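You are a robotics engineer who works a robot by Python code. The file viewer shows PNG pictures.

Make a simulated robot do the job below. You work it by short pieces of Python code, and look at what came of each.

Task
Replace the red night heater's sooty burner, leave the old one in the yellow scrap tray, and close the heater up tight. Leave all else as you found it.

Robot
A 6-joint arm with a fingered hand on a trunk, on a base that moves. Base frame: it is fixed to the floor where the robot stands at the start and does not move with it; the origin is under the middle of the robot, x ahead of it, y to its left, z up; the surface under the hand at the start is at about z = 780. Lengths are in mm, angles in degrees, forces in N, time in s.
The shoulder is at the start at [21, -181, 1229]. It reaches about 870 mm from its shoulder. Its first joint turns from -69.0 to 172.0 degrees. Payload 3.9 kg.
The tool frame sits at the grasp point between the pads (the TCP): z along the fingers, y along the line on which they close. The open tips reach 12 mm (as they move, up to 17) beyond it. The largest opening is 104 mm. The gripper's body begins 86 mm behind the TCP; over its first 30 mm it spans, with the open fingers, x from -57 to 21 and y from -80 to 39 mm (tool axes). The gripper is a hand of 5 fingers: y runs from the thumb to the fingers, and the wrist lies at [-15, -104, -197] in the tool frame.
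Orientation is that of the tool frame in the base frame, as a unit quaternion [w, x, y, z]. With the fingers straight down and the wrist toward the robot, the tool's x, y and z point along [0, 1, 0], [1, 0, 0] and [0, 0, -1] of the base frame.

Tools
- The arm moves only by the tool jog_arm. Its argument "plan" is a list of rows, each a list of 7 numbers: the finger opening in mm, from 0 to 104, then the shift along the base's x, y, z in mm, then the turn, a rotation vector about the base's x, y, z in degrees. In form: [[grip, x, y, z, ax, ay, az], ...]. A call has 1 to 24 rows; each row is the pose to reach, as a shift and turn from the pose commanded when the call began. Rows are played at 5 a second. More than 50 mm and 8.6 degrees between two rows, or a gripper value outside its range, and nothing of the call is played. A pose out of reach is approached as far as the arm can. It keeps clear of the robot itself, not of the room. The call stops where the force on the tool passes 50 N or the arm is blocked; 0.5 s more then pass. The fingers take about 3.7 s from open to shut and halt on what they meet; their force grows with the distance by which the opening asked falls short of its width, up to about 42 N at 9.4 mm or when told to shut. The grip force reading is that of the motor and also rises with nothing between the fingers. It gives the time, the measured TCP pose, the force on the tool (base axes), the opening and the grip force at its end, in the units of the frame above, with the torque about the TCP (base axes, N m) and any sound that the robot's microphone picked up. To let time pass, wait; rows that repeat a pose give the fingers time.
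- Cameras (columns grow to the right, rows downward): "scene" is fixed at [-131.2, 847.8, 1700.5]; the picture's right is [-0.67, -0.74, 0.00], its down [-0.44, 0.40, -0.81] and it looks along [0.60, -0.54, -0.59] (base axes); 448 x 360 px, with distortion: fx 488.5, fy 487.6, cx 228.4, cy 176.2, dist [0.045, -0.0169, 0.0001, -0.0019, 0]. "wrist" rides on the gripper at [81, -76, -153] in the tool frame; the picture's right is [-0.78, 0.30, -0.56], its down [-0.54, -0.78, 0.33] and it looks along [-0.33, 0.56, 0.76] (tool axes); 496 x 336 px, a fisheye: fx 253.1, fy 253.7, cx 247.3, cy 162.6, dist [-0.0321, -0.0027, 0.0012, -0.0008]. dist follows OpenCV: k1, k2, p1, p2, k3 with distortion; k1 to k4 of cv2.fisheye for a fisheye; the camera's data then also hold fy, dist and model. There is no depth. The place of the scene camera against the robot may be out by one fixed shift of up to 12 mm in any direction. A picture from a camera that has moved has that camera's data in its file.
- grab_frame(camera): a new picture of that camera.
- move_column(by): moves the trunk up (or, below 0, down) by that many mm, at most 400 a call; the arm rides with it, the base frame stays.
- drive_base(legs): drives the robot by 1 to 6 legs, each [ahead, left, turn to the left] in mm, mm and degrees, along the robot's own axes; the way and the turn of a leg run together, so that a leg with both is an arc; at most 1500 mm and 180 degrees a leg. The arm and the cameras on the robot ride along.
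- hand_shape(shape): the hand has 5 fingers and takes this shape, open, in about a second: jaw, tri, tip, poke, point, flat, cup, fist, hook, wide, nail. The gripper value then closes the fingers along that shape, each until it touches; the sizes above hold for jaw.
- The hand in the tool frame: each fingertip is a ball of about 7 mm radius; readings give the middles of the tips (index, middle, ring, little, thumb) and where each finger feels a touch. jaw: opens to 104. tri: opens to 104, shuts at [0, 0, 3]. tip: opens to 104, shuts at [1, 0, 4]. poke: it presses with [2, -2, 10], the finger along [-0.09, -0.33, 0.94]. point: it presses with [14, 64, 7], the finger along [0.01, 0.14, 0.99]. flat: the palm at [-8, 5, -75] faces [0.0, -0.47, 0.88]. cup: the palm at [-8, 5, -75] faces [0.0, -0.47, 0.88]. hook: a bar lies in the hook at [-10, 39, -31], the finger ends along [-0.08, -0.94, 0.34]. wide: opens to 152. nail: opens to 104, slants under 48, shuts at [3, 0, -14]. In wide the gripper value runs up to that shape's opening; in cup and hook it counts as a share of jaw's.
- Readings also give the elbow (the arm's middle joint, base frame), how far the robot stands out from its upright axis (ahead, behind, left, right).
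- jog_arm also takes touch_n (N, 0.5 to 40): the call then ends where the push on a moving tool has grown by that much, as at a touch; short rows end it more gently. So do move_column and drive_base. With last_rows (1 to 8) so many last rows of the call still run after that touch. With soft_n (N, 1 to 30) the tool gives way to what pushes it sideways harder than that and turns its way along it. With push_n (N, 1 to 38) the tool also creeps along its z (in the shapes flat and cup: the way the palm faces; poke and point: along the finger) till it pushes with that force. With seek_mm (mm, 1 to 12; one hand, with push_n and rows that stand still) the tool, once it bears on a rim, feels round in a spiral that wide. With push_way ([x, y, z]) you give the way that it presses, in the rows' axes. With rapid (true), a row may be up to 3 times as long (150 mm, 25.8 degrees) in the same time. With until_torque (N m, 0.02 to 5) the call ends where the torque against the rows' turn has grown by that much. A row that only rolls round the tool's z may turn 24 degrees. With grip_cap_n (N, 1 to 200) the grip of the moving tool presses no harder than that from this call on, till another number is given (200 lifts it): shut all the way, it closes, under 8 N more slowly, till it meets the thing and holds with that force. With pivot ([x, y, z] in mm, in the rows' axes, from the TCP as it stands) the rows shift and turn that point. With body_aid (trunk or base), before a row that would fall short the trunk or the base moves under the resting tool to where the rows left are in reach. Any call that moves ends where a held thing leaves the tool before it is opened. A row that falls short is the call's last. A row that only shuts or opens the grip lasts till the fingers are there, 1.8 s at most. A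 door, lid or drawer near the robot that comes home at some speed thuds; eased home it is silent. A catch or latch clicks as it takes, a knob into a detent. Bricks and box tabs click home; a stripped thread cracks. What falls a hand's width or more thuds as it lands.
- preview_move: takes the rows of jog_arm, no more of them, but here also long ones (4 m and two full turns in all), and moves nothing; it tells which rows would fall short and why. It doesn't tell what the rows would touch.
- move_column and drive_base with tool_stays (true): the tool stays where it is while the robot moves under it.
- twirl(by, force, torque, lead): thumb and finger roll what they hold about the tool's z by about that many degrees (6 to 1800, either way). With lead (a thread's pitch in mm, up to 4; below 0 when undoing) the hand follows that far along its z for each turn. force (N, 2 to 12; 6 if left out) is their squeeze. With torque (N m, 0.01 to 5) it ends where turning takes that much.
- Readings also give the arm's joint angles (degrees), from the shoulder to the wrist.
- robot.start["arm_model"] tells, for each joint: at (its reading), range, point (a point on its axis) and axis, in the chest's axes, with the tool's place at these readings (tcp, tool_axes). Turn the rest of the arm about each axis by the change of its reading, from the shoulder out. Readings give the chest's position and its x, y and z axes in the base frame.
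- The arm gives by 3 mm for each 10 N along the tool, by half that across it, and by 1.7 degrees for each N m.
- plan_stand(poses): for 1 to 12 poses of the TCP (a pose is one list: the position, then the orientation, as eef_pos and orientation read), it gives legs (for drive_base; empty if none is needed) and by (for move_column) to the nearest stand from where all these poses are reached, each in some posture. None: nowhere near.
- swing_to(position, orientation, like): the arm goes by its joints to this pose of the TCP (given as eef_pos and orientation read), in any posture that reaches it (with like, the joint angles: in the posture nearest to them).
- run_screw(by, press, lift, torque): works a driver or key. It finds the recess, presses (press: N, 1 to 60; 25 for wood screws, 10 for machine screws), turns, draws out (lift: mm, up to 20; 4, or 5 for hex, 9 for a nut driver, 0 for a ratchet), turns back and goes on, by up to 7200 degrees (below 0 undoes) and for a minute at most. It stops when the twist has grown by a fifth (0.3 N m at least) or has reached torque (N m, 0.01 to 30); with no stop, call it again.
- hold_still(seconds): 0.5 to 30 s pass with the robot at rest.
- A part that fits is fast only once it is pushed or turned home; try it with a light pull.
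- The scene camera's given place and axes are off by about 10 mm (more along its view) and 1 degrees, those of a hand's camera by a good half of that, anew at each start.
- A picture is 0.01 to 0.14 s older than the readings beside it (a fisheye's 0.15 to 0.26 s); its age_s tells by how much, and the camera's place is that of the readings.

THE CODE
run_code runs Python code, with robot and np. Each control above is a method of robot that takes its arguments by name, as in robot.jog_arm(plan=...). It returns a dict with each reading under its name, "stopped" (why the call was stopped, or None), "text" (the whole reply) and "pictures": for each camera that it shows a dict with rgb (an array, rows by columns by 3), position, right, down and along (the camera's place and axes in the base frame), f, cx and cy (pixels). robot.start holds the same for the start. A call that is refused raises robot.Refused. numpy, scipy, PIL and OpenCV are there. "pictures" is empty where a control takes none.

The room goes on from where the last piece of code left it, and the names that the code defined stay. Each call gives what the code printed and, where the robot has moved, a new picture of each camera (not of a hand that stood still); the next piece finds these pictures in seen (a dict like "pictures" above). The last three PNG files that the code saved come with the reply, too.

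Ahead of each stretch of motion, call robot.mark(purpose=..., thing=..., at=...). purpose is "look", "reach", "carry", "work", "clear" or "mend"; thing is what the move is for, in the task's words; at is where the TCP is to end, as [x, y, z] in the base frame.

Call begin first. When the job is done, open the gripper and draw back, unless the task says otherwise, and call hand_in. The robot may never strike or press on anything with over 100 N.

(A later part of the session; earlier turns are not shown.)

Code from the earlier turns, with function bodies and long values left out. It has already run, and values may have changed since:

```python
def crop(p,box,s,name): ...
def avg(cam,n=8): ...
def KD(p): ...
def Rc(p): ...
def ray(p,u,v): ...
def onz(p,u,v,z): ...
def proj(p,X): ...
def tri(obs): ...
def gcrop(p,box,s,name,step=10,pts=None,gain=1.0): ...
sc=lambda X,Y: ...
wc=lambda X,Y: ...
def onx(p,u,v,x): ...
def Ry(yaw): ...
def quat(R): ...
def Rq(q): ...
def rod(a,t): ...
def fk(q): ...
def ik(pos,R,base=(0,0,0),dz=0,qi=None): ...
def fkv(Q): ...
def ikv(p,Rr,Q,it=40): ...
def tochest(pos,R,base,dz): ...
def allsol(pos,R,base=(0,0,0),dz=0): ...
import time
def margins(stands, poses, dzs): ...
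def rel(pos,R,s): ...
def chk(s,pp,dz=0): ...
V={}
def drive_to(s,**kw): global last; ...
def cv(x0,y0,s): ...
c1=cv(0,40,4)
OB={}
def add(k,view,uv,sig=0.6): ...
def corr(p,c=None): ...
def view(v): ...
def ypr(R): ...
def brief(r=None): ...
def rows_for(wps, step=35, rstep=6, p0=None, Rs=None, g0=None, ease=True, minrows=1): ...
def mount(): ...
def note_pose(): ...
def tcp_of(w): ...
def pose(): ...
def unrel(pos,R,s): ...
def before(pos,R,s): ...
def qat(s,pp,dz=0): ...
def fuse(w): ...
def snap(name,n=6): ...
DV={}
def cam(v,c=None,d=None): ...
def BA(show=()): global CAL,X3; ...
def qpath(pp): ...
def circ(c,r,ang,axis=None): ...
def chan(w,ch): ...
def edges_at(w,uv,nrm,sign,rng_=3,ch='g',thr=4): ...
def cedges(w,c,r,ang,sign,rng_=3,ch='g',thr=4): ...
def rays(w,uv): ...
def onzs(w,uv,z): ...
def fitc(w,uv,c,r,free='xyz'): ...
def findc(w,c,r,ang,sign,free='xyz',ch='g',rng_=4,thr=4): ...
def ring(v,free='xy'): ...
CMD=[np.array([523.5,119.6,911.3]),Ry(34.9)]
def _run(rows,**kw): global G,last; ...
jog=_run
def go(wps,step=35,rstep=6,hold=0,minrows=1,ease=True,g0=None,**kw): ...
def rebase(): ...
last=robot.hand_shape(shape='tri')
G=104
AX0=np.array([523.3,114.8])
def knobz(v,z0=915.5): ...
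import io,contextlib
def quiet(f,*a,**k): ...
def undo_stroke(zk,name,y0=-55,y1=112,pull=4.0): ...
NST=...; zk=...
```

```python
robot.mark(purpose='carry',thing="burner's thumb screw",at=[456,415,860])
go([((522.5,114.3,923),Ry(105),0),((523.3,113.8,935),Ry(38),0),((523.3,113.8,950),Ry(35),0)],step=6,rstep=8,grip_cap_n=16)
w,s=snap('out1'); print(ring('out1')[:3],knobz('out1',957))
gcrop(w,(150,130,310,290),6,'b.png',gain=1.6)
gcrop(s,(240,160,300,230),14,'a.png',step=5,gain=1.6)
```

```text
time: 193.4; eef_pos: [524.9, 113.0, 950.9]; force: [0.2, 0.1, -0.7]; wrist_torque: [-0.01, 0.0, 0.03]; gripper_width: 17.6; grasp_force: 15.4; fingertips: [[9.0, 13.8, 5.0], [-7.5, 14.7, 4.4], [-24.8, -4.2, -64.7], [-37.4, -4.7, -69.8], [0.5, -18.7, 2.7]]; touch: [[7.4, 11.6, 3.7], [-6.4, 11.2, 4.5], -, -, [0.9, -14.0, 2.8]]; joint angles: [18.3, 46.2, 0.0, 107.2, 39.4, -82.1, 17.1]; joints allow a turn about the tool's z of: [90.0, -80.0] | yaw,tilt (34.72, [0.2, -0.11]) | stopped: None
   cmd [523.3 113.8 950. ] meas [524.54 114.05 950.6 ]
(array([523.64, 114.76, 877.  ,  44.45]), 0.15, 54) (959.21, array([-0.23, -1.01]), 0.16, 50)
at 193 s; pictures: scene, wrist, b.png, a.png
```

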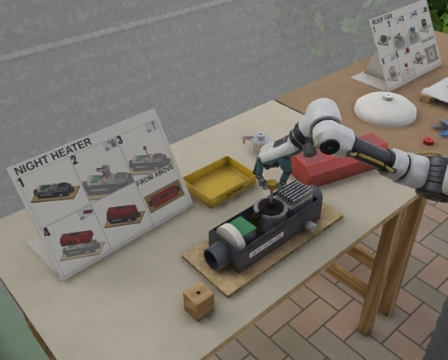

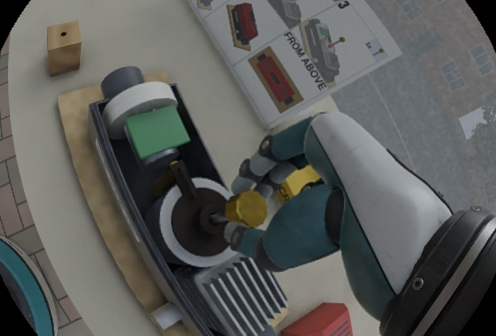

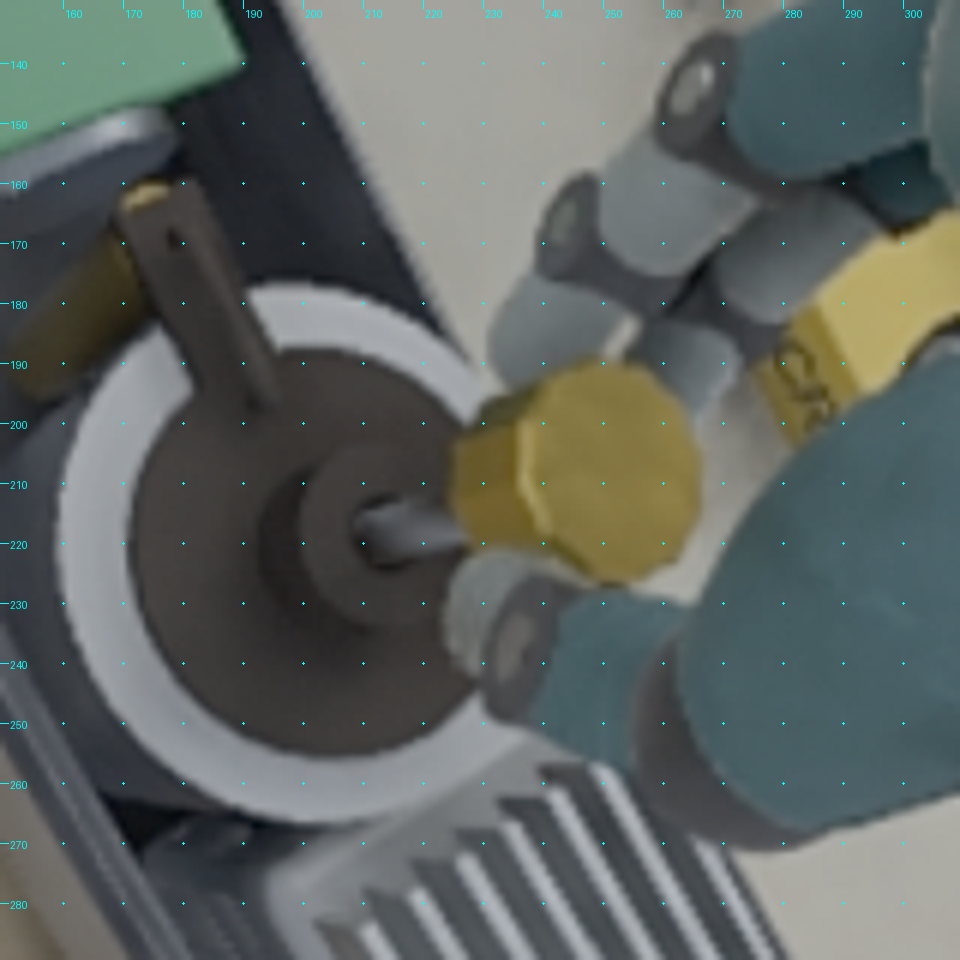

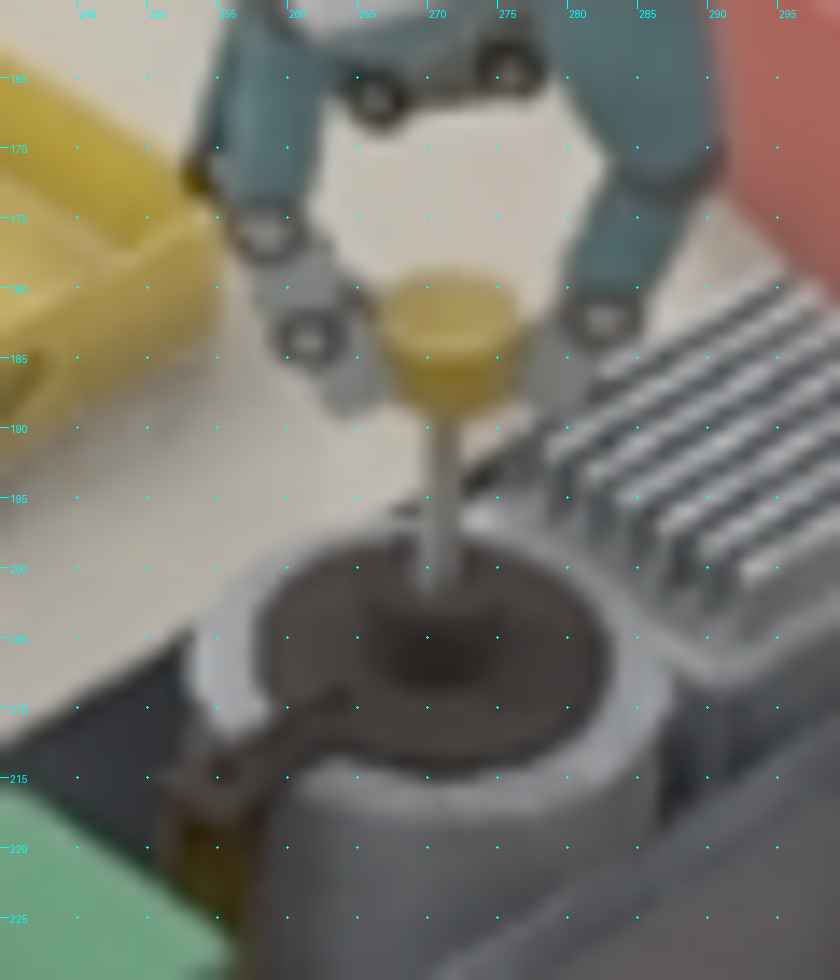

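```python
go([((523.0,114.5,994),Ry(35),0)],step=9)
w,s=snap('out2'); print(ring('out2')[:3])
gcrop(w,(170,180,280,250),10,'b.png',gain=1.6)
gcrop(s,(240,155,300,225),14,'a.png',step=5,gain=1.6)
```

```text
time: 195.2; eef_pos: [524.6, 116.0, 995.1]; force: [0.4, -0.3, -0.8]; wrist_torque: [-0.01, -0.02, 0.01]; gripper_width: 17.5; grasp_force: 16.2; fingertips: [[9.0, 13.8, 5.0], [-7.5, 14.7, 4.4], [-24.8, -4.2, -64.7], [-37.4, -4.7, -69.8], [0.5, -18.7, 2.7]]; touch: [[7.2, 11.6, 3.1], [-5.9, 10.8, 4.3], -, -, [0.9, -13.8, 2.2]]; joint angles: [23.5, 47.8, 0.0, 109.0, 42.1, -88.2, 18.2]; joints allow a turn about the tool's z of: [70.0, -80.0] | yaw,tilt (34.72, [0.05, -0.15]) | stopped: None
   cmd [523.  114.5 994. ] meas [524.55 116.03 995.05]
(array([523.8 , 115.38, 877.  ,  44.45]), 0.11, 54)
at 195 s; pictures: scene, wrist, b.png, a.png
```

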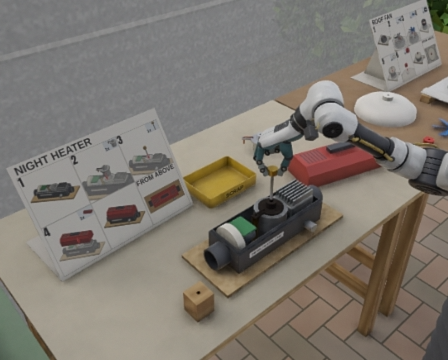

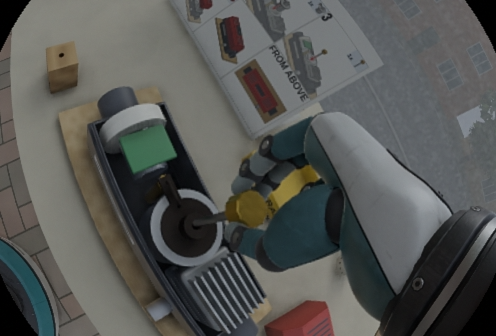

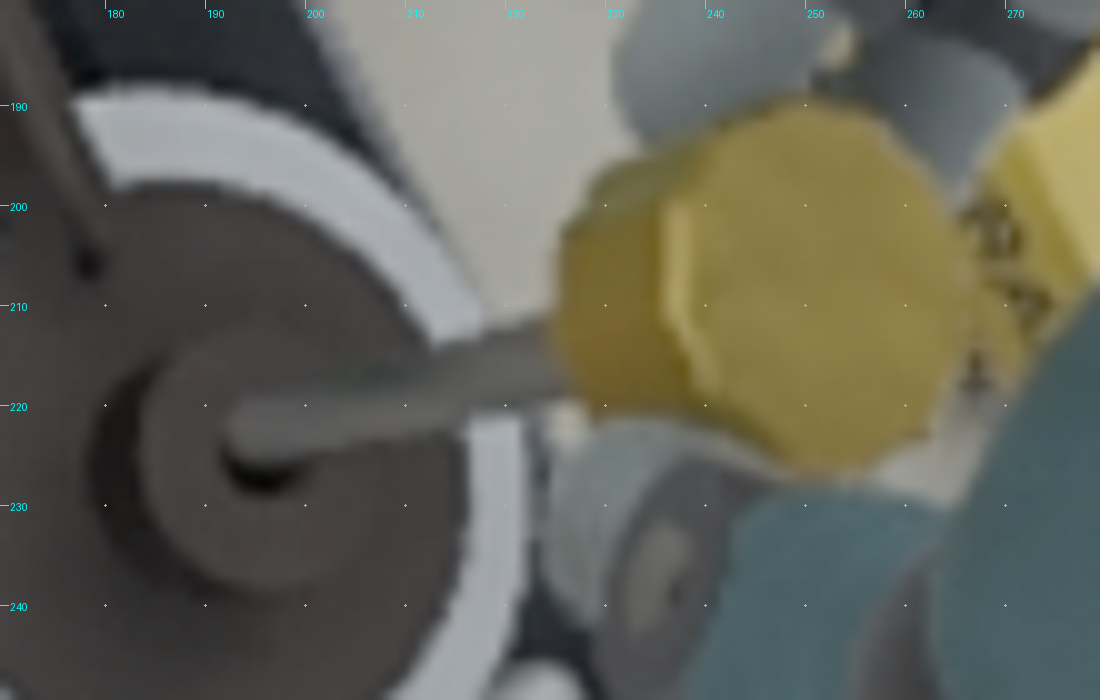

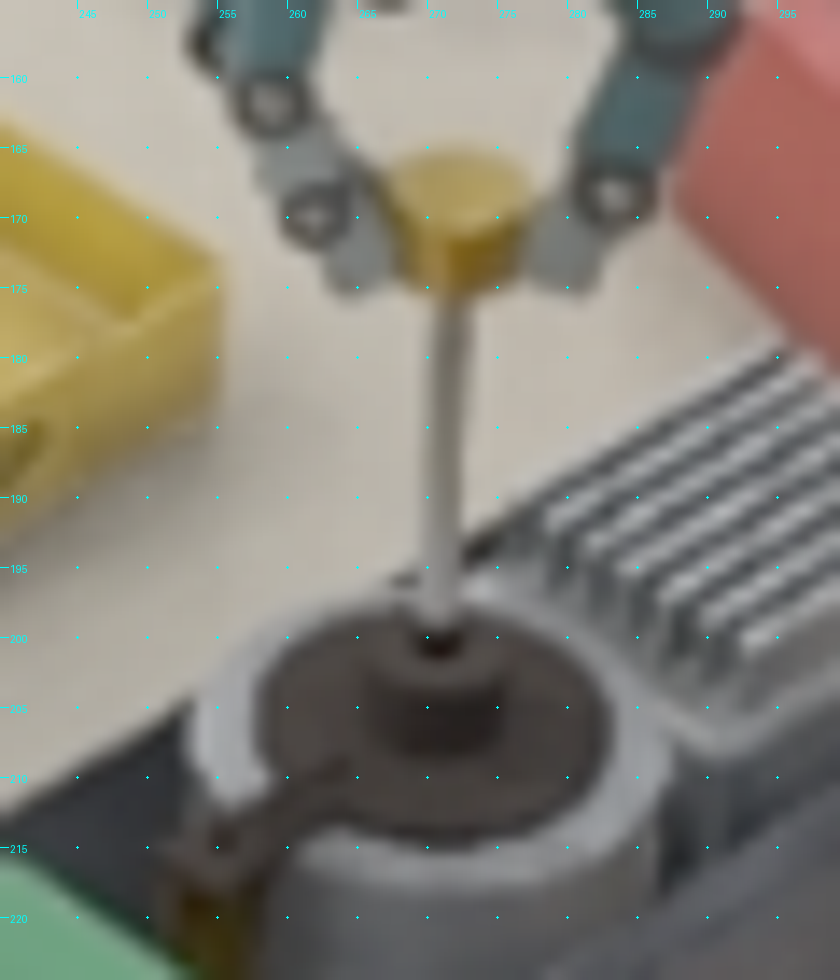

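```python
wv=cam('out2')
tipw=tri([(wv,195.3,222.4),(cam('S'),270.9,198.6)]); print('tip',tipw,'hole',tri([(wv,196,224.6),(cam('S'),270.7,200.2)]))
TIPT=wv['R'].T@(tipw[0]-wv['tcp']); print('tip in tool',TIPT)
HOLE=np.array([457,415.5,840.6])
tp=HOLE+[0,0,14]-Ry(35)@TIPT; print(tp)
go([((523,116,1006),Ry(35),0),((510,170,1010),Ry(35),0),((470,350,995),Ry(35),0),(tp+[0,0,18],Ry(35),0),(tp,Ry(35),0)],step=20)
w,s=snap('blk1'); wv=cam('blk1')
gcrop(w,(160,190,240,260),13,'b.png',gain=1.3,step=5,pts=proj(wv,[HOLE,wv['tcp']+wv['R']@TIPT]))
gcrop(s,(170,240,230,310),14,'a.png',step=5,gain=1.3,pts=proj(cam('S'),[HOLE,wv['tcp']+wv['R']@TIPT]))
```

```text
tip (array([519.47, 118.51, 911.64]), [0.4, 0.4]) hole (array([522.74, 115.34, 902.68]), [0.4, 0.4])
tip in tool [ 5.11 -2.65 83.4 ]
[462.11 412.84 938.  ]
time: 200.2; eef_pos: [463.8, 414.4, 936.8]; force: [-0.4, -0.5, -1.6]; wrist_torque: [0.01, -0.01, -0.04]; gripper_width: 17.1; grasp_force: 15.9; fingertips: [[9.0, 13.8, 5.0], [-8.6, 15.5, 4.6], [-24.8, -4.2, -64.7], [-37.4, -4.7, -69.8], [-0.1, -19.1, 2.8]]; touch: [[6.3, 10.9, 4.3], [-6.7, 10.9, 4.8], -, -, [1.0, -13.8, 2.8]]; joint angles: [45.3, -9.6, 0.0, 76.3, -13.1, -82.6, 7.0]; joints allow a turn about the tool's z of: [80.0, -80.0] | yaw,tilt (34.82, [-0.05, -0.1]) | stopped: None
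   cmd [462.11 412.84 938.  ] meas [464.31 414.4  937.37]
at 200 s; pictures: scene, wrist, b.png, a.png
```

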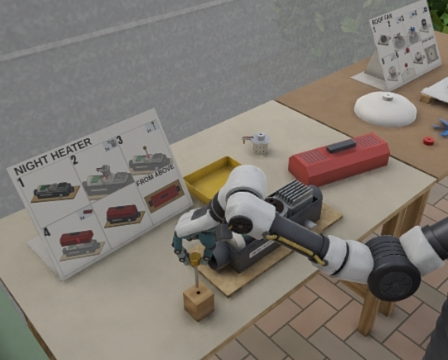

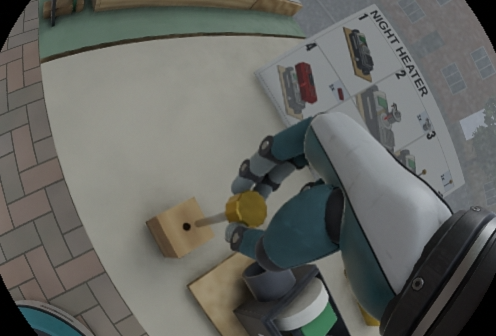

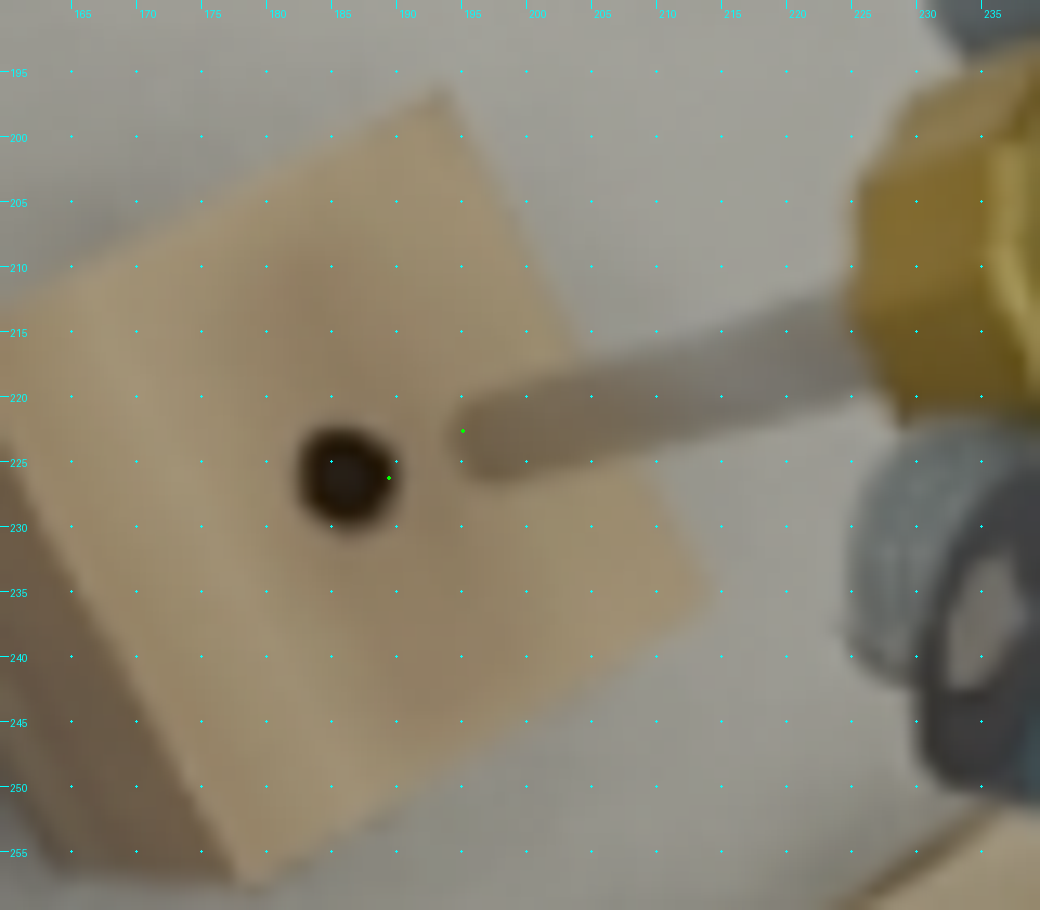

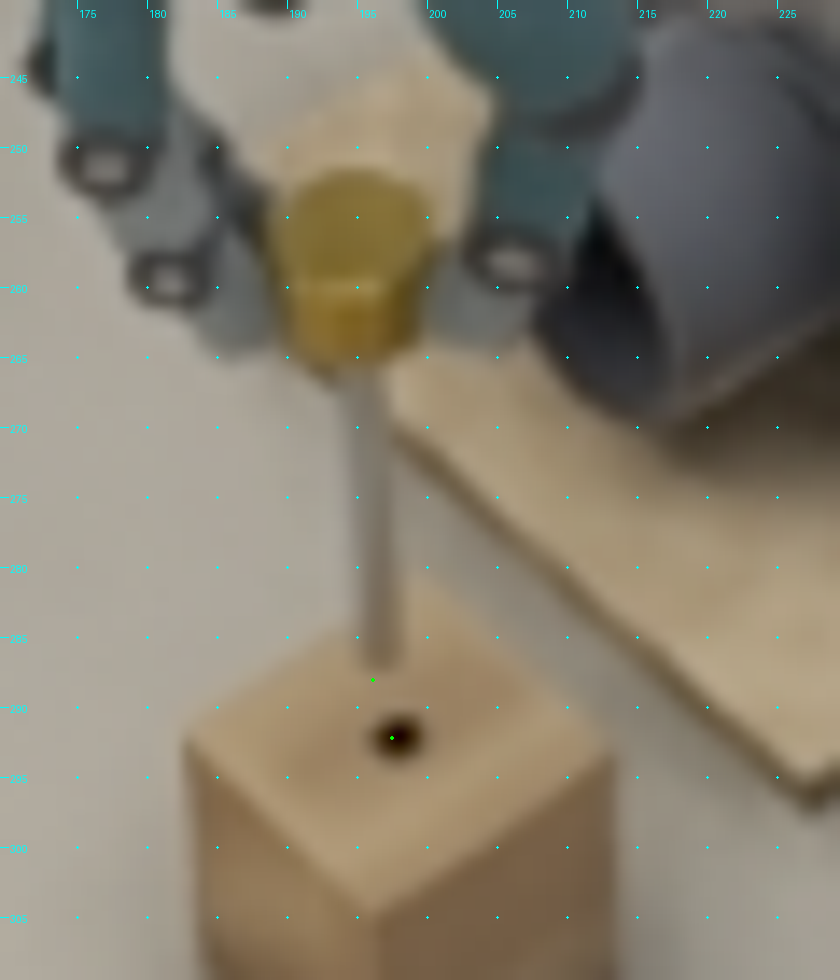

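```python
def blob(w,uv,r=6):
    g=w['rgb'].astype(float).mean(2); u,v=uv
    for it in range(4):
        Y,X=np.mgrid[:g.shape[0],:g.shape[1]]; m=np.hypot(X-u,Y-v)<r
        lo,hi=g[m].min(),np.percentile(g[m],75); wt=np.clip((hi-g)/(hi-lo+1e-6)-.3,0,.4)*m
        u,v=(wt*X).sum()/wt.sum(),(wt*Y).sum()/wt.sum()
    return np.array([u,v]),hi-lo
VS=['4','5','pin_pre','pin_up1','scr0','scr1','scr2','tw1','tw2','u1a','u5a','u6','out1','out2','blk1']
for v in VS:
    w=cam(v); uv=proj(w,X3['hole'])[0]
    if 8<uv[0]<490 and 6<uv[1]<330 and np.hypot(uv[0]-247,uv[1]-163)<262:
        b,c=blob(w,uv,7 if v=='blk1' else 5.5); print(v,uv,b,round(c))
        if c>40: add('hole',v,b,.3)
    if v!='blk1': add('ringc',v,proj(w,ring(v,'xyz')[0][:3])[0],.3)
bb=cv(160,190,13)
add('bk_fl','blk1',bb(445,84));add('bk_fr','blk1',bb(719,603));add('bk_nr','blk1',bb(247,892))
t=time.time();BA(('hole','ringc','knob','flange','burner','bk_fl','bk_fr','bk_nr','bk_nl','board_nl'));print(time.time()-t)
```

```text
5 [63.42 47.31] [63.27 47.45] 97
pin_pre [66.01 13.25] [65.67 13.19] 94
pin_up1 [65.88 22.24] [64.63 22.46] 99
scr1 [40.11 21.34] [33.66 24.76] 93
scr2 [294.14  69.25] [289.57  63.59] 89
tw1 [63.61 13.95] [62.79 14.02] 94
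tw2 [279.24  61.67] [278.84  61.27] 84
u6 [294.89  77.33] [293.62  76.21] 89
out1 [61.5  33.99] [63.13 33.58] 94
out2 [61.12 55.75] [61.01 54.68] 98
blk1 [189.27 227.26] [186.21 226.27] 87
CAL [1.4, -1.04, 2.85, -0.78, -0.08, -0.01, -0.68, 2.03, -9.42, -0.08, -0.27, 0.0] sd [0.48, 0.59, 0.67, 0.14, 0.1, 0.08]
0 rms 0.23 [] [0.23, -0.01, 0.03, 0.0, -0.01, -0.03]
1 rms 0.27 [] [0.08, -0.23, -0.08, -0.03, -0.01, 0.0]
2 rms 0.23 [] [-0.5, 0.56, 0.15, 0.04, 0.02, -0.0]
3 rms 0.23 [] [-0.11, -0.19, -0.21, 0.01, 0.01, 0.01]
4 rms 0.19 [] [-0.04, -0.12, -0.13, 0.01, 0.01, 0.0]
5 rms 0.21 [] [0.16, 0.72, 0.15, 0.0, -0.0, 0.1]
S rms 0.29 [] 
blk1 rms 0.18 [] [0.41, -0.38, 0.22, -0.02, -0.02, 0.01]
out1 rms 0.65 [('hole', array([-1.3,  0. ]))] [-0.63, 0.13, 0.11, -0.01, 0.03, 0.24]
out2 rms 0.17 [] [-0.41, -0.3, -0.26, -0.06, 0.02, 0.08]
pin_pre rms 0.23 [] [0.03, -0.38, 0.35, -0.02, 0.01, 0.1]
pin_up1 rms 0.14 [] [0.3, 0.68, -0.12, -0.01, -0.01, -0.01]
scr0 rms 0.02 [] [0.08, -0.01, 0.04, -0.0, -0.0, 0.0]
scr1 rms 0.41 [('hole', array([ 0.7, -0.3]))] [0.51, -0.03, 0.15, 0.07, -0.01, -1.21]
scr2 rms 0.94 [('hole', array([0.8, 1.6]))] [0.05, -0.09, -0.41, 0.0, -0.02, -1.51]
tw1 rms 0.07 [] [-0.09, -0.33, 0.13, 0.0, 0.01, 0.02]
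tw2 rms 0.10 [] [-0.59, -0.1, -0.14, 0.01, 0.01, -0.0]
u1a rms 0.12 [] [0.58, 0.19, -0.15, 0.0, -0.01, 0.0]
u5a rms 0.14 [] [-0.76, -0.06, 0.12, -0.0, 0.01, -0.0]
u6 rms 0.14 [] [0.54, 0.17, 0.18, 0.02, -0.01, -0.06]
burner [ 836.31 -164.09  846.88] [2.15 0.9  2.41]
board_nl [435.54 345.61 789.13] [0.73 0.85 1.09]
hole [454.42 416.25 839.39] [0.58 0.6  0.82]
bk_nl [430.53 440.08 839.45] [1.13 1.4  0.9 ]
bk_fl [479.43 441.04 839.34] [0.86 0.81 0.9 ]
bk_fr [479.04 391.4  839.37] [0.82 0.78 0.89]
bk_nr [429.51 391.76 839.39] [0.76 0.75 0.89]
knob [521.91 114.54 915.26] [0.63 0.44 1.01]
flange [522.5  114.48 877.13] [0.85 0.56 1.56]
ringc [523.19 114.56 877.1 ] [0.24 0.23 0.64]
3.0945804119110107
at 200 s; pictures: none, as the robot has not moved
```

```python
for v in ('scr1','scr2','out1'):
    for k in OB: OB[k].pop(v,None)
    DV.pop(v,None)
BA(('hole','ringc','burner'))
wv=cam('blk1'); T_=lambda X,w=None:(w or wv)['R'].T@(np.array(X)-(w or wv)['tcp'])
print('tcp',wv['tcp'],'hole tool',T_(X3['hole']))
o,d=ray(wv,197.1,223.1)
for z in (862,858,854,850,846,842):
    X=o+d*(z-o[2])/d[2]; print(z,X,T_(X),proj(cam('S'),X)[0])
w2=avg('wrist',6); print('now',blob(w2,(186,226),7),w2['age_s'])
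k=findc(wv,(*(wv['tcp'][:2]),945),12.8,35+np.arange(-110,40,3.),-1,'xy',ch='y',thr=3)[0]
o=wv['position'];d=k[:3]-o
for z in (943,945,947): X=o+d*(z-o[2])/d[2]; print('knob',X,T_(X),proj(cam('S'),X)[0])
print(proj(cam('S'),X3['hole']),blob(V['blk1'][1],(198,292),4))
```

```text
CAL [1.38, -0.67, 2.92, -0.69, -0.07, -0.01, -0.23, 2.79, -9.53, -0.04, -0.29, 0.04] sd [0.49, 0.6, 0.68, 0.14, 0.1, 0.08]
0 rms 0.24 [] [0.25, -0.02, 0.01, -0.0, -0.01, -0.04]
1 rms 0.25 [] [0.12, -0.16, -0.05, -0.02, -0.02, -0.0]
2 rms 0.23 [] [-0.56, 0.57, 0.17, 0.05, 0.02, -0.01]
3 rms 0.23 [] [-0.08, -0.15, -0.17, 0.01, 0.01, 0.01]
4 rms 0.18 [] [-0.06, -0.15, -0.15, 0.0, 0.01, -0.0]
5 rms 0.21 [] [0.11, 0.68, 0.15, 0.01, 0.0, 0.07]
S rms 0.28 [] 
blk1 rms 0.17 [] [0.5, -0.3, 0.24, -0.01, -0.02, 0.0]
out2 rms 0.13 [] [-0.47, -0.36, -0.26, -0.05, 0.02, 0.05]
pin_pre rms 0.18 [] [0.03, -0.39, 0.36, -0.01, 0.01, 0.07]
pin_up1 rms 0.14 [] [0.29, 0.66, -0.12, 0.01, -0.01, -0.04]
scr0 rms 0.01 [] [0.05, -0.02, 0.03, -0.0, -0.0, 0.0]
tw1 rms 0.08 [] [-0.08, -0.34, 0.12, 0.02, 0.0, -0.01]
tw2 rms 0.14 [] [-0.58, -0.1, -0.23, 0.0, 0.01, -0.03]
u1a rms 0.12 [] [0.57, 0.19, -0.15, 0.0, -0.01, 0.0]
u5a rms 0.14 [] [-0.77, -0.07, 0.12, -0.0, 0.01, -0.0]
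u6 rms 0.20 [] [0.55, 0.16, 0.1, 0.01, -0.02, -0.09]
burner [ 836.36 -164.01  847.36] [2.15 0.91 2.41]
hole [454.67 416.4  839.51] [0.59 0.59 0.84]
ringc [523.16 114.53 877.14] [0.27 0.25 0.66]
tcp [464.81 414.11 937.61] hole tool [ 7.75 -6.79 98.11]
862 [457.79 415.77 862.  ] [ 5.43 -4.64 75.62] [196.89 284.83]
858 [459.52 415.4  858.  ] [ 4.13 -3.42 79.62] [196.6  285.51]
854 [461.26 415.02 854.  ] [ 2.84 -2.2  83.62] [196.32 286.18]
850 [462.99 414.64 850.  ] [ 1.54 -0.99 87.61] [196.04 286.85]
846 [464.73 414.27 846.  ] [ 0.24  0.23 91.61] [195.76 287.51]
842 [466.46 413.89 842.  ] [-1.06  1.45 95.61] [195.48 288.17]
now (array([186.21, 226.27]), np.float64(86.33333333333334)) 0.238
knob [466.31 412.8  943.  ] [-1.93  0.48 -5.39] [193.94 256.36]
knob [464.84 413.14 945.  ] [-0.82 -0.54 -7.39] [194.2  256.14]
knob [463.38 413.47 947.  ] [ 0.29 -1.55 -9.38] [194.47 255.92]
[[197.95 292.52]] (array([197.98, 292.16]), np.float64(104.33333333333333))
at 200 s; pictures: none, as the robot has not moved
```

```python
def rel_go(d,g=None,n=3,hold=2,rot=(0,0,0),**kw):
    g=G if g is None else g
    u=np.arange(1,n+1)/n
    _run([[g,*(np.array(d)*t),*(np.array(rot)*t)] for t in list(u)+[1]*hold],**kw)
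rel_go((-7.3,1.5,-9.5))
w,s=snap('blk2'); wv=cam('blk2')
gcrop(w,(175,205,225,245),20,'b.png',gain=1.3,step=5,pts=proj(wv,[X3['hole']]))
gcrop(s,(183,275,213,305),26,'a.png',step=5,gain=1.3)
print(T_(X3['hole']))
```

```text
time: 201.3; eef_pos: [456.3, 416.0, 929.5]; force: [0.5, -0.3, -0.9]; mean force: [-0.34, 0.28, -0.78]; wrist_torque: [-0.01, -0.01, 0.03]; gripper_width: 17.1; grasp_force: 16.2; fingertips: [[9.0, 13.8, 5.0], [-8.6, 15.5, 4.6], [-24.8, -4.2, -64.7], [-37.4, -4.7, -69.8], [-0.1, -19.1, 2.8]]; touch: [[6.5, 11.0, 4.1], [-7.5, 11.6, 4.7], -, -, [0.8, -14.8, 2.7]]; joint angles: [43.8, -10.5, 0.0, 77.0, -14.0, -81.8, 7.1]; joints allow a turn about the tool's z of: [80.0, -90.0] | yaw,tilt (34.82, [-0.05, -0.1]) | stopped: None
   cmd [454.81 414.34 928.5 ] meas [456.7  415.64 929.63]
[ 1.91 -0.99 90.13]
at 201 s; pictures: scene, wrist, b.png, a.png
```

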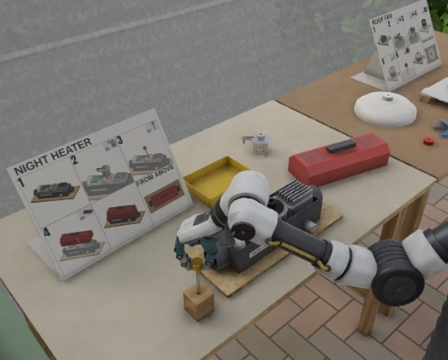

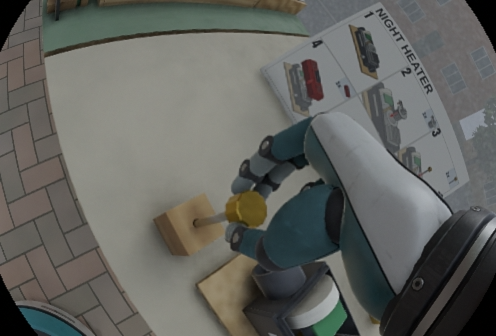

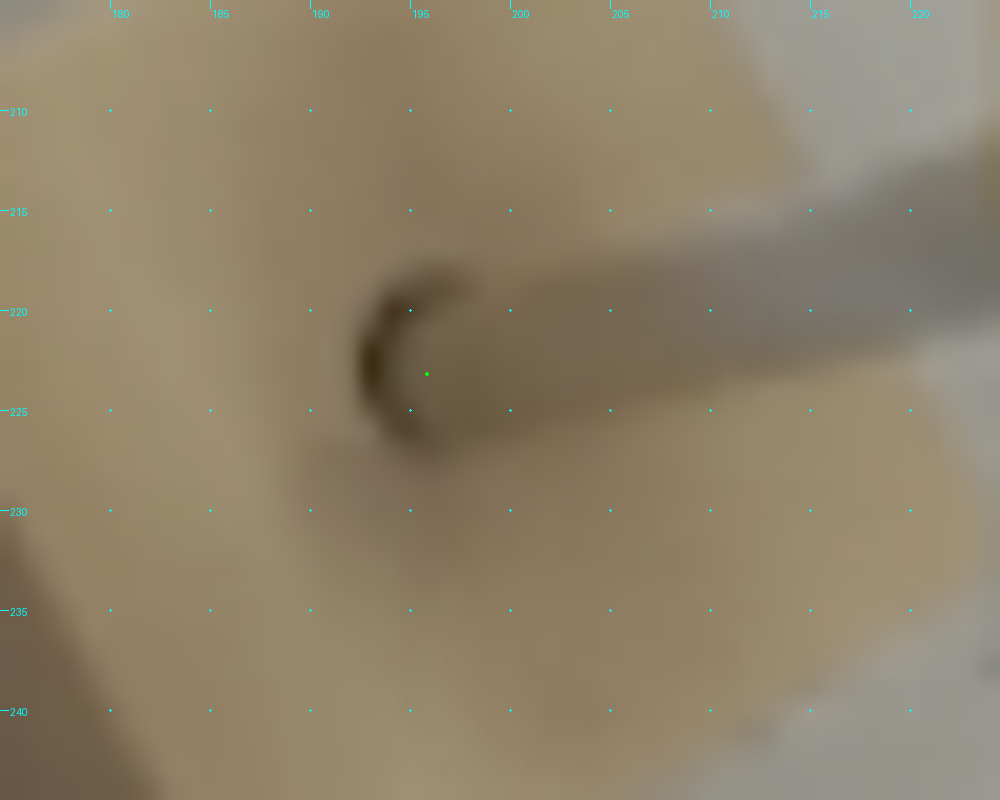

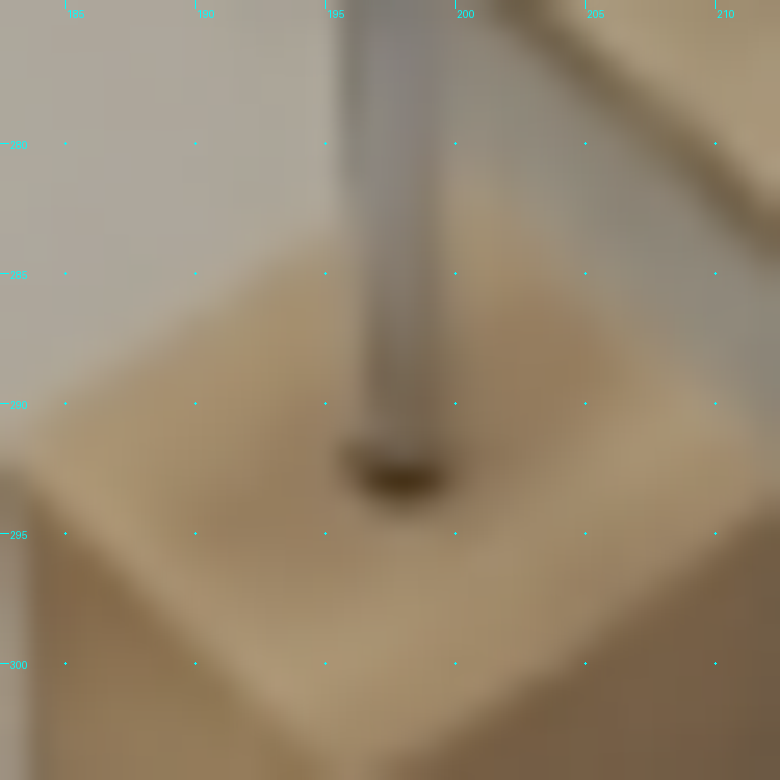

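```python
_run([[0,.3,.9,-1.5,0,0,0]]+[[0,.3,.9,-z,0,0,0] for z in (3,4.5,6,8,10,12,14)],touch_n=2)
w,s=snap('blk3'); wv=cam('blk3')
gcrop(w,(175,195,275,245),10,'b.png',gain=1.3,step=5)
gcrop(s,(183,265,213,305),22,'a.png',step=5,gain=1.3)
```

```text
time: 202.9; eef_pos: [456.3, 415.4, 925.3]; force: [1.3, -0.2, 0.6]; wrist_torque: [0.0, -0.01, -0.03]; gripper_width: 17.2; grasp_force: 15.8; fingertips: [[9.0, 13.8, 5.0], [-8.6, 15.5, 4.6], [-24.8, -4.2, -64.7], [-37.4, -4.7, -69.8], [-0.1, -19.1, 2.8]]; touch: [[6.5, 11.2, 3.7], [-6.8, 11.5, 4.4], -, -, [1.7, -13.7, 3.1]]; joint angles: [43.5, -10.6, 0.0, 76.7, -14.1, -81.4, 7.2]; joints allow a turn about the tool's z of: [80.0, -90.0]; stopped in row 5: the force on the tool changed by as much as was asked; the commanded pose now lies on the row's line, as far along as the tool got | yaw,tilt (34.82, [-0.05, -0.1]) | stopped: stopped in row 5: the force on the tool changed by as much as was asked; the commanded pose now lies on the row's line, as far along as the tool got
   cmd [456.34 416.1  925.51] meas [456.34 416.1  925.51]
at 203 s; pictures: scene, wrist, b.png, a.png
```

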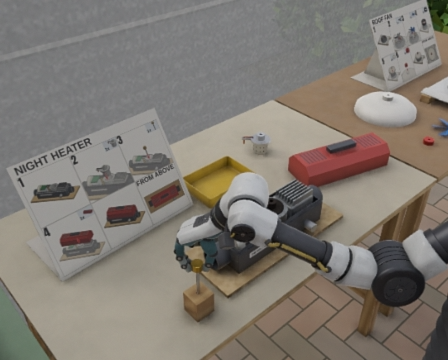

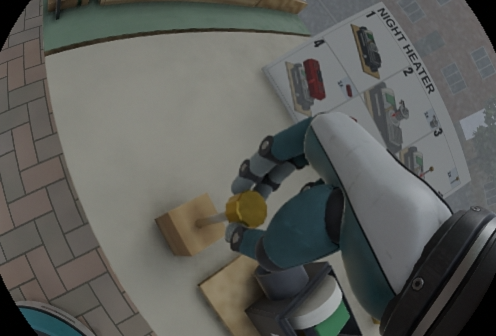

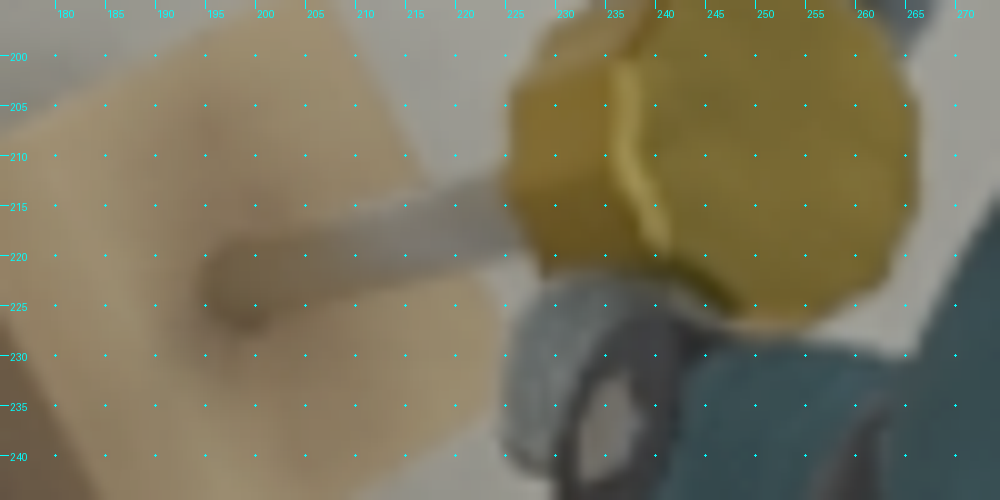

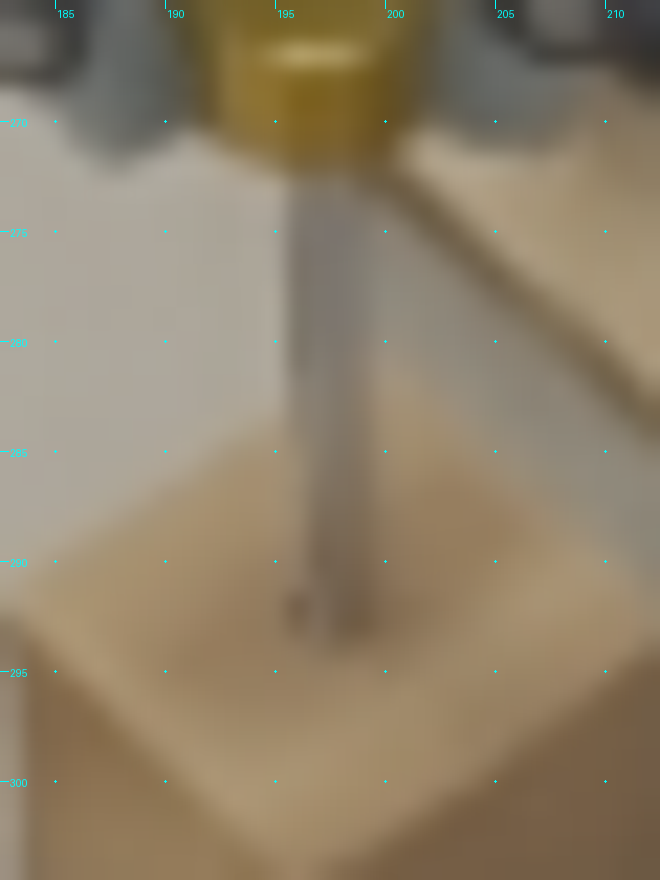

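```python
_run([[0,1.2,.4,.3,0,0,0],[0,1.4,.5,-.5,0,0,0]]+[[0,1.4,.5,-z,0,0,0] for z in (2,4,6,8,10,13,16)],touch_n=2.5)
w,s=snap('blk4'); wv=cam('blk4')
gcrop(w,(175,195,275,245),10,'b.png',gain=1.3,step=5)
gcrop(s,(183,265,213,305),22,'a.png',step=5,gain=1.3)
```

```text
time: 205.0; eef_pos: [456.8, 416.8, 909.5]; force: [-0.7, -1.1, -0.5]; wrist_torque: [0.02, 0.01, -0.01]; gripper_width: 16.5; grasp_force: 16.2; fingertips: [[9.0, 13.8, 5.0], [-8.6, 15.5, 4.6], [-24.8, -4.2, -64.7], [-37.4, -4.7, -69.8], [1.1, -19.4, 2.9]]; touch: [[6.0, 11.0, 4.6], [-6.8, 11.0, 3.8], -, -, [0.3, -14.0, 3.1]]; joint angles: [42.5, -10.4, 0.0, 75.3, -14.0, -79.0, 7.6]; joints allow a turn about the tool's z of: [80.0, -80.0] | yaw,tilt (34.82, [-0.05, -0.1]) | stopped: None
   cmd [457.74 416.6  909.51] meas [457.21 416.66 910.  ]
at 205 s; pictures: scene, wrist, b.png, a.png
```

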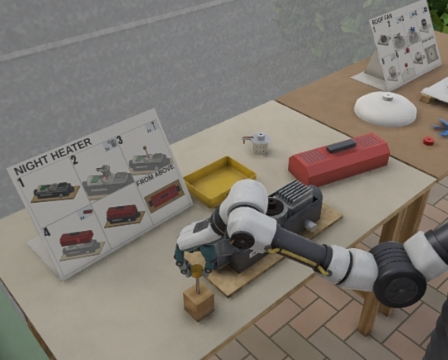

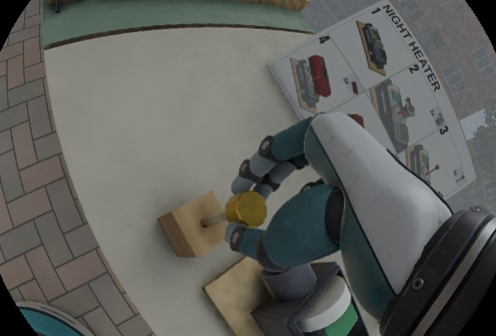

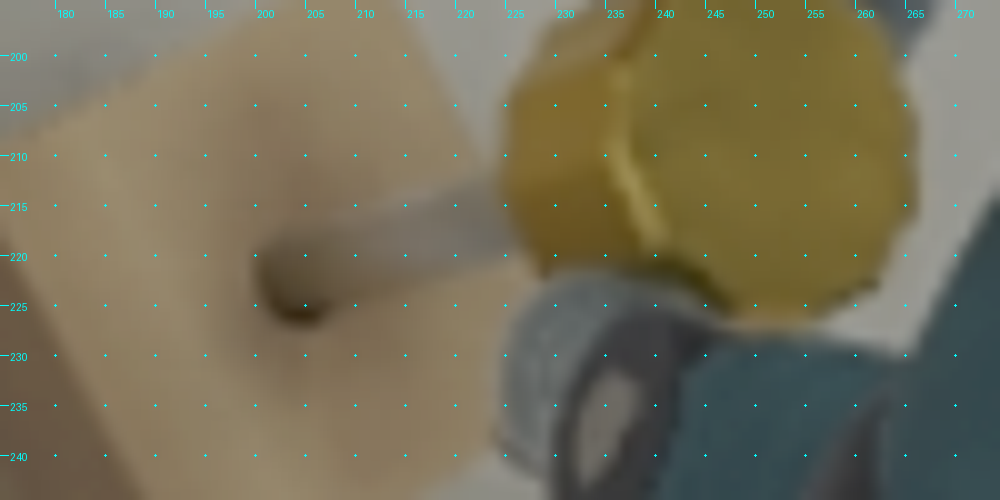

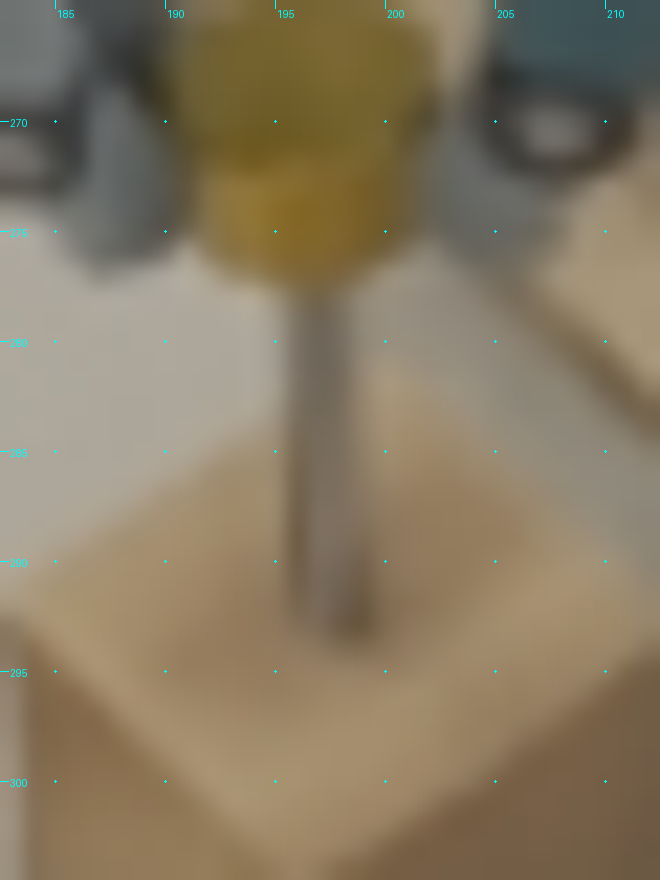

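```python
n=13
_run([[0,-1.9*min(1,(i+1)/9),-.9*min(1,(i+1)/3),-3.6*(i+1),0,0,0] for i in range(n)],touch_n=2.5,grip_cap_n=8)
w,s=snap('blk5'); wv=cam('blk5')
gcrop(w,(175,175,285,265),9,'b.png',gain=1.3,step=5)
```

```text
time: 208.4; eef_pos: [455.8, 416.2, 865.8]; force: [-0.4, -0.6, -0.2]; wrist_torque: [-0.01, -0.01, 0.02]; gripper_width: 17.6; grasp_force: 7.9; fingertips: [[9.0, 13.8, 5.0], [-8.6, 15.5, 4.6], [-24.8, -4.2, -64.7], [-37.4, -4.7, -69.8], [0.0, -19.6, 3.4]]; touch: [[6.7, 10.4, 4.6], [-7.6, 10.0, 3.7], -, -, [1.5, -13.5, 3.4]]; joint angles: [39.7, -10.0, 0.0, 71.6, -14.1, -72.6, 8.6]; joints allow a turn about the tool's z of: [80.0, -80.0]; stopped in row 13: the force on the tool changed by as much as was asked; the commanded pose now lies on the row's line, as far along as the tool got | yaw,tilt (34.82, [-0.05, -0.1]) | stopped: stopped in row 13: the force on the tool changed by as much as was asked; the commanded pose now lies on the row's line, as far along as the tool got
   cmd [456.24 416.32 865.75] meas [456.24 416.32 865.75]
at 208 s; pictures: scene, wrist, b.png
```

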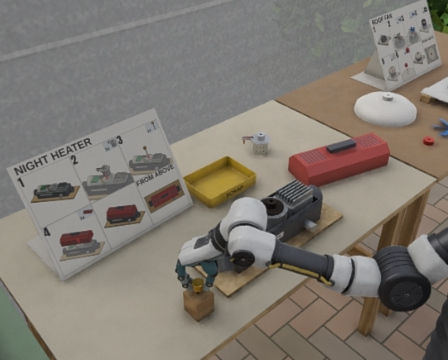

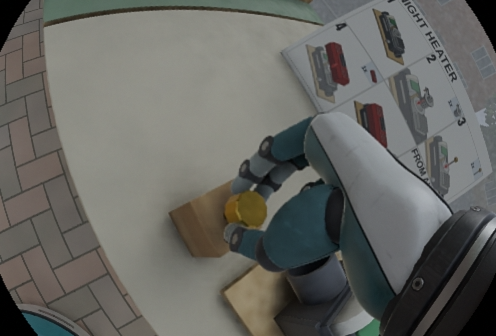

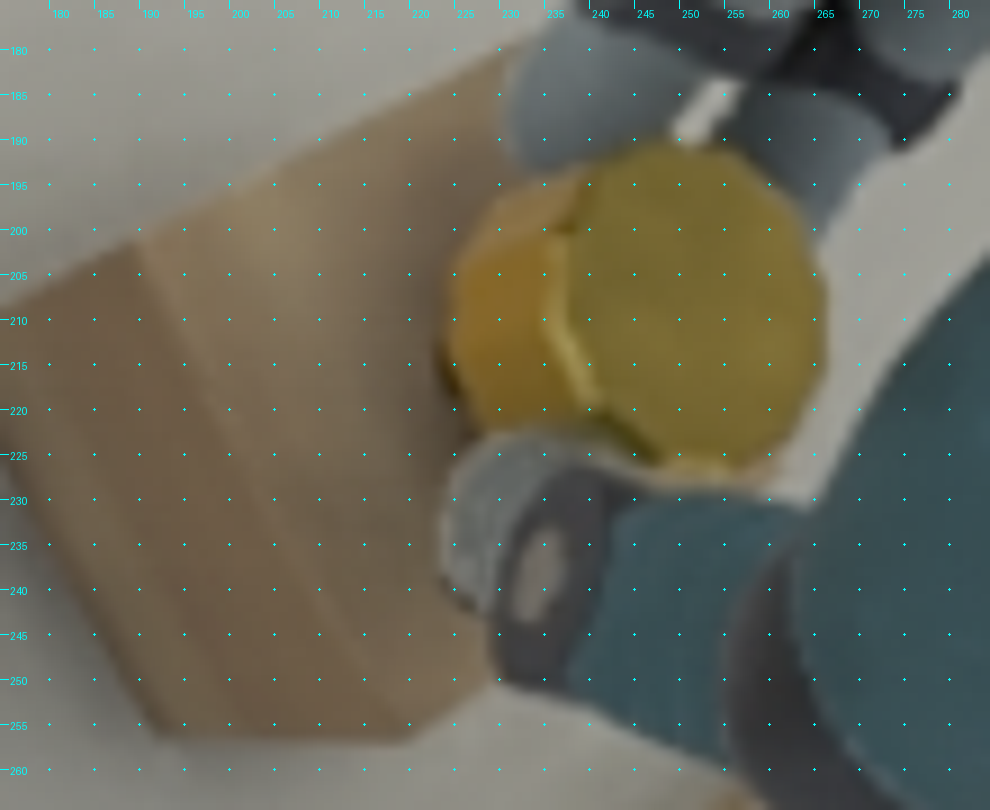

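```python
BLK=pose()
print('pipe',tri([(cam('S'),243,137),(cam('0'),180.5,33),(cam('1'),*c1(394,73))]),X3['burner'])
for k in ('tray_nr','tray_fr','tray_nl'): print(X3[k])
PB=[(523,115,890,35),(523,115,965,35),(765,65,842,15),(765,65,930,15),(836,-164,840,-14),(836,-164,930,-14)]
st=[(bx,by,h) for bx in range(-20,101,10) for by in range(-100,151,25) for h in (30,35,40,45)]
m,Q=margins(st,PB,(0,)); s_=m.min(2)[:,0]
for a in np.argsort(-s_)[:12]: print(st[a],m[a,0].round(0),Q[a,0,:,1].round(0),Q[a,0,:,2].round(0))
qat((15,45,40),PB); qat((25,25,42),PB)
```

```text
pipe (array([ 881.08, -126.37,  830.79]), [0.7, 1.0, 0.3]) [ 836.36 -164.01  847.36]
[711.82 -20.17 818.1 ]
[845.55 -19.09 820.57]
[712.51 163.17 817.87]
(-10, -100, 45) [19. 14. 28. 40. 15. 32.] [-4. -5. 15. 17. 33. 36.] [105. 110.  43.  55.  30.  47.]
(0, -100, 45) [17. 13. 33. 39. 24. 38.] [-6. -7. 15. 16. 33. 37.] [107. 111.  48.  59.  39.  53.]
(10, -100, 45) [15. 13. 37. 39. 31. 39.] [-8. -8. 15. 16. 34. 38.] [108. 112.  52.  63.  46.  58.]
(20, -100, 45) [14. 13. 37. 37. 36. 37.] [ -9. -10.  14.  16.  34.  38.] [109. 114.  56.  66.  51.  63.]
(0, -75, 40) [13. 12. 30. 35. 16. 32.] [-10. -11.  11.  12.  29.  32.] [107. 111.  45.  57.  31.  47.]
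(-10, -75, 45) [22. 12. 34. 41. 18. 34.] [-1. -1. 18. 19. 35. 39.] [110. 114.  49.  60.  33.  49.]
(-10, 25, 45) [20. 11. 50. 37. 20. 34.] [22. 26. 30. 33. 45. 51.] [124. 130.  65.  74.  35.  52.]
(0, -50, 40) [17. 11. 36. 38. 18. 34.] [-6. -7. 14. 15. 32. 35.] [111. 115.  51.  61.  33.  49.]
(0, -75, 45) [21. 11. 39. 39. 26. 40.] [-2. -3. 18. 19. 36. 40.] [111. 116.  54.  64.  41.  55.]
(10, -50, 40) [15. 11. 37. 38. 26. 39.] [-8. -9. 14. 15. 32. 36.] [112. 117.  55.  65.  41.  54.]
(20, -50, 40) [13. 11. 36. 37. 32. 40.] [-10. -11.  13.  15.  33.  36.] [114. 118.  59.  69.  47.  59.]
(30, -100, 45) [12. 11. 37. 36. 41. 35.] [-11. -12.  14.  15.  35.  39.] [111. 115.  60.  69.  56.  67.]
(523, 115, 890, 35) [  6.55  11.92 126.52   7.03 -93.54  10.89] [0.]
(523, 115, 965, 35) [  16.17   14.07  132.19   10.47 -108.45   12.9 ] [0.]
(765, 65, 842, 15) [ 33.15  25.1   70.57  11.18 -67.46  17.62] [0.]
(765, 65, 930, 15) [ 37.76  27.93  79.31  13.37 -80.61  17.69] [0.]
(836, -164, 840, -14) [ 38.01  42.02  45.1   14.65 -56.45  31.47] [0.]
(836, -164, 930, -14) [ 38.59  47.25  58.26  18.32 -70.46  31.94] [0.]
(523, 115, 890, 35) [  6.54   8.56 127.03   3.02 -94.43  10.44] [0.]
(523, 115, 965, 35) [  16.55   10.01  132.55    5.36 -109.81   11.27] [0.]
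(765, 65, 842, 15) [ 30.73  25.47  74.02  10.18 -68.93  20.85] [0.]
(765, 65, 930, 15) [ 35.56  28.47  82.59  12.73 -82.1   20.7 ] [0.]
(836, -164, 840, -14) [ 30.3   44.28  54.43  16.47 -60.01  37.75] [0.]
(836, -164, 930, -14) [ 31.47  50.39  65.97  21.19 -72.89  38.18] [0.]
at 208 s; pictures: none, as the robot has not moved
```

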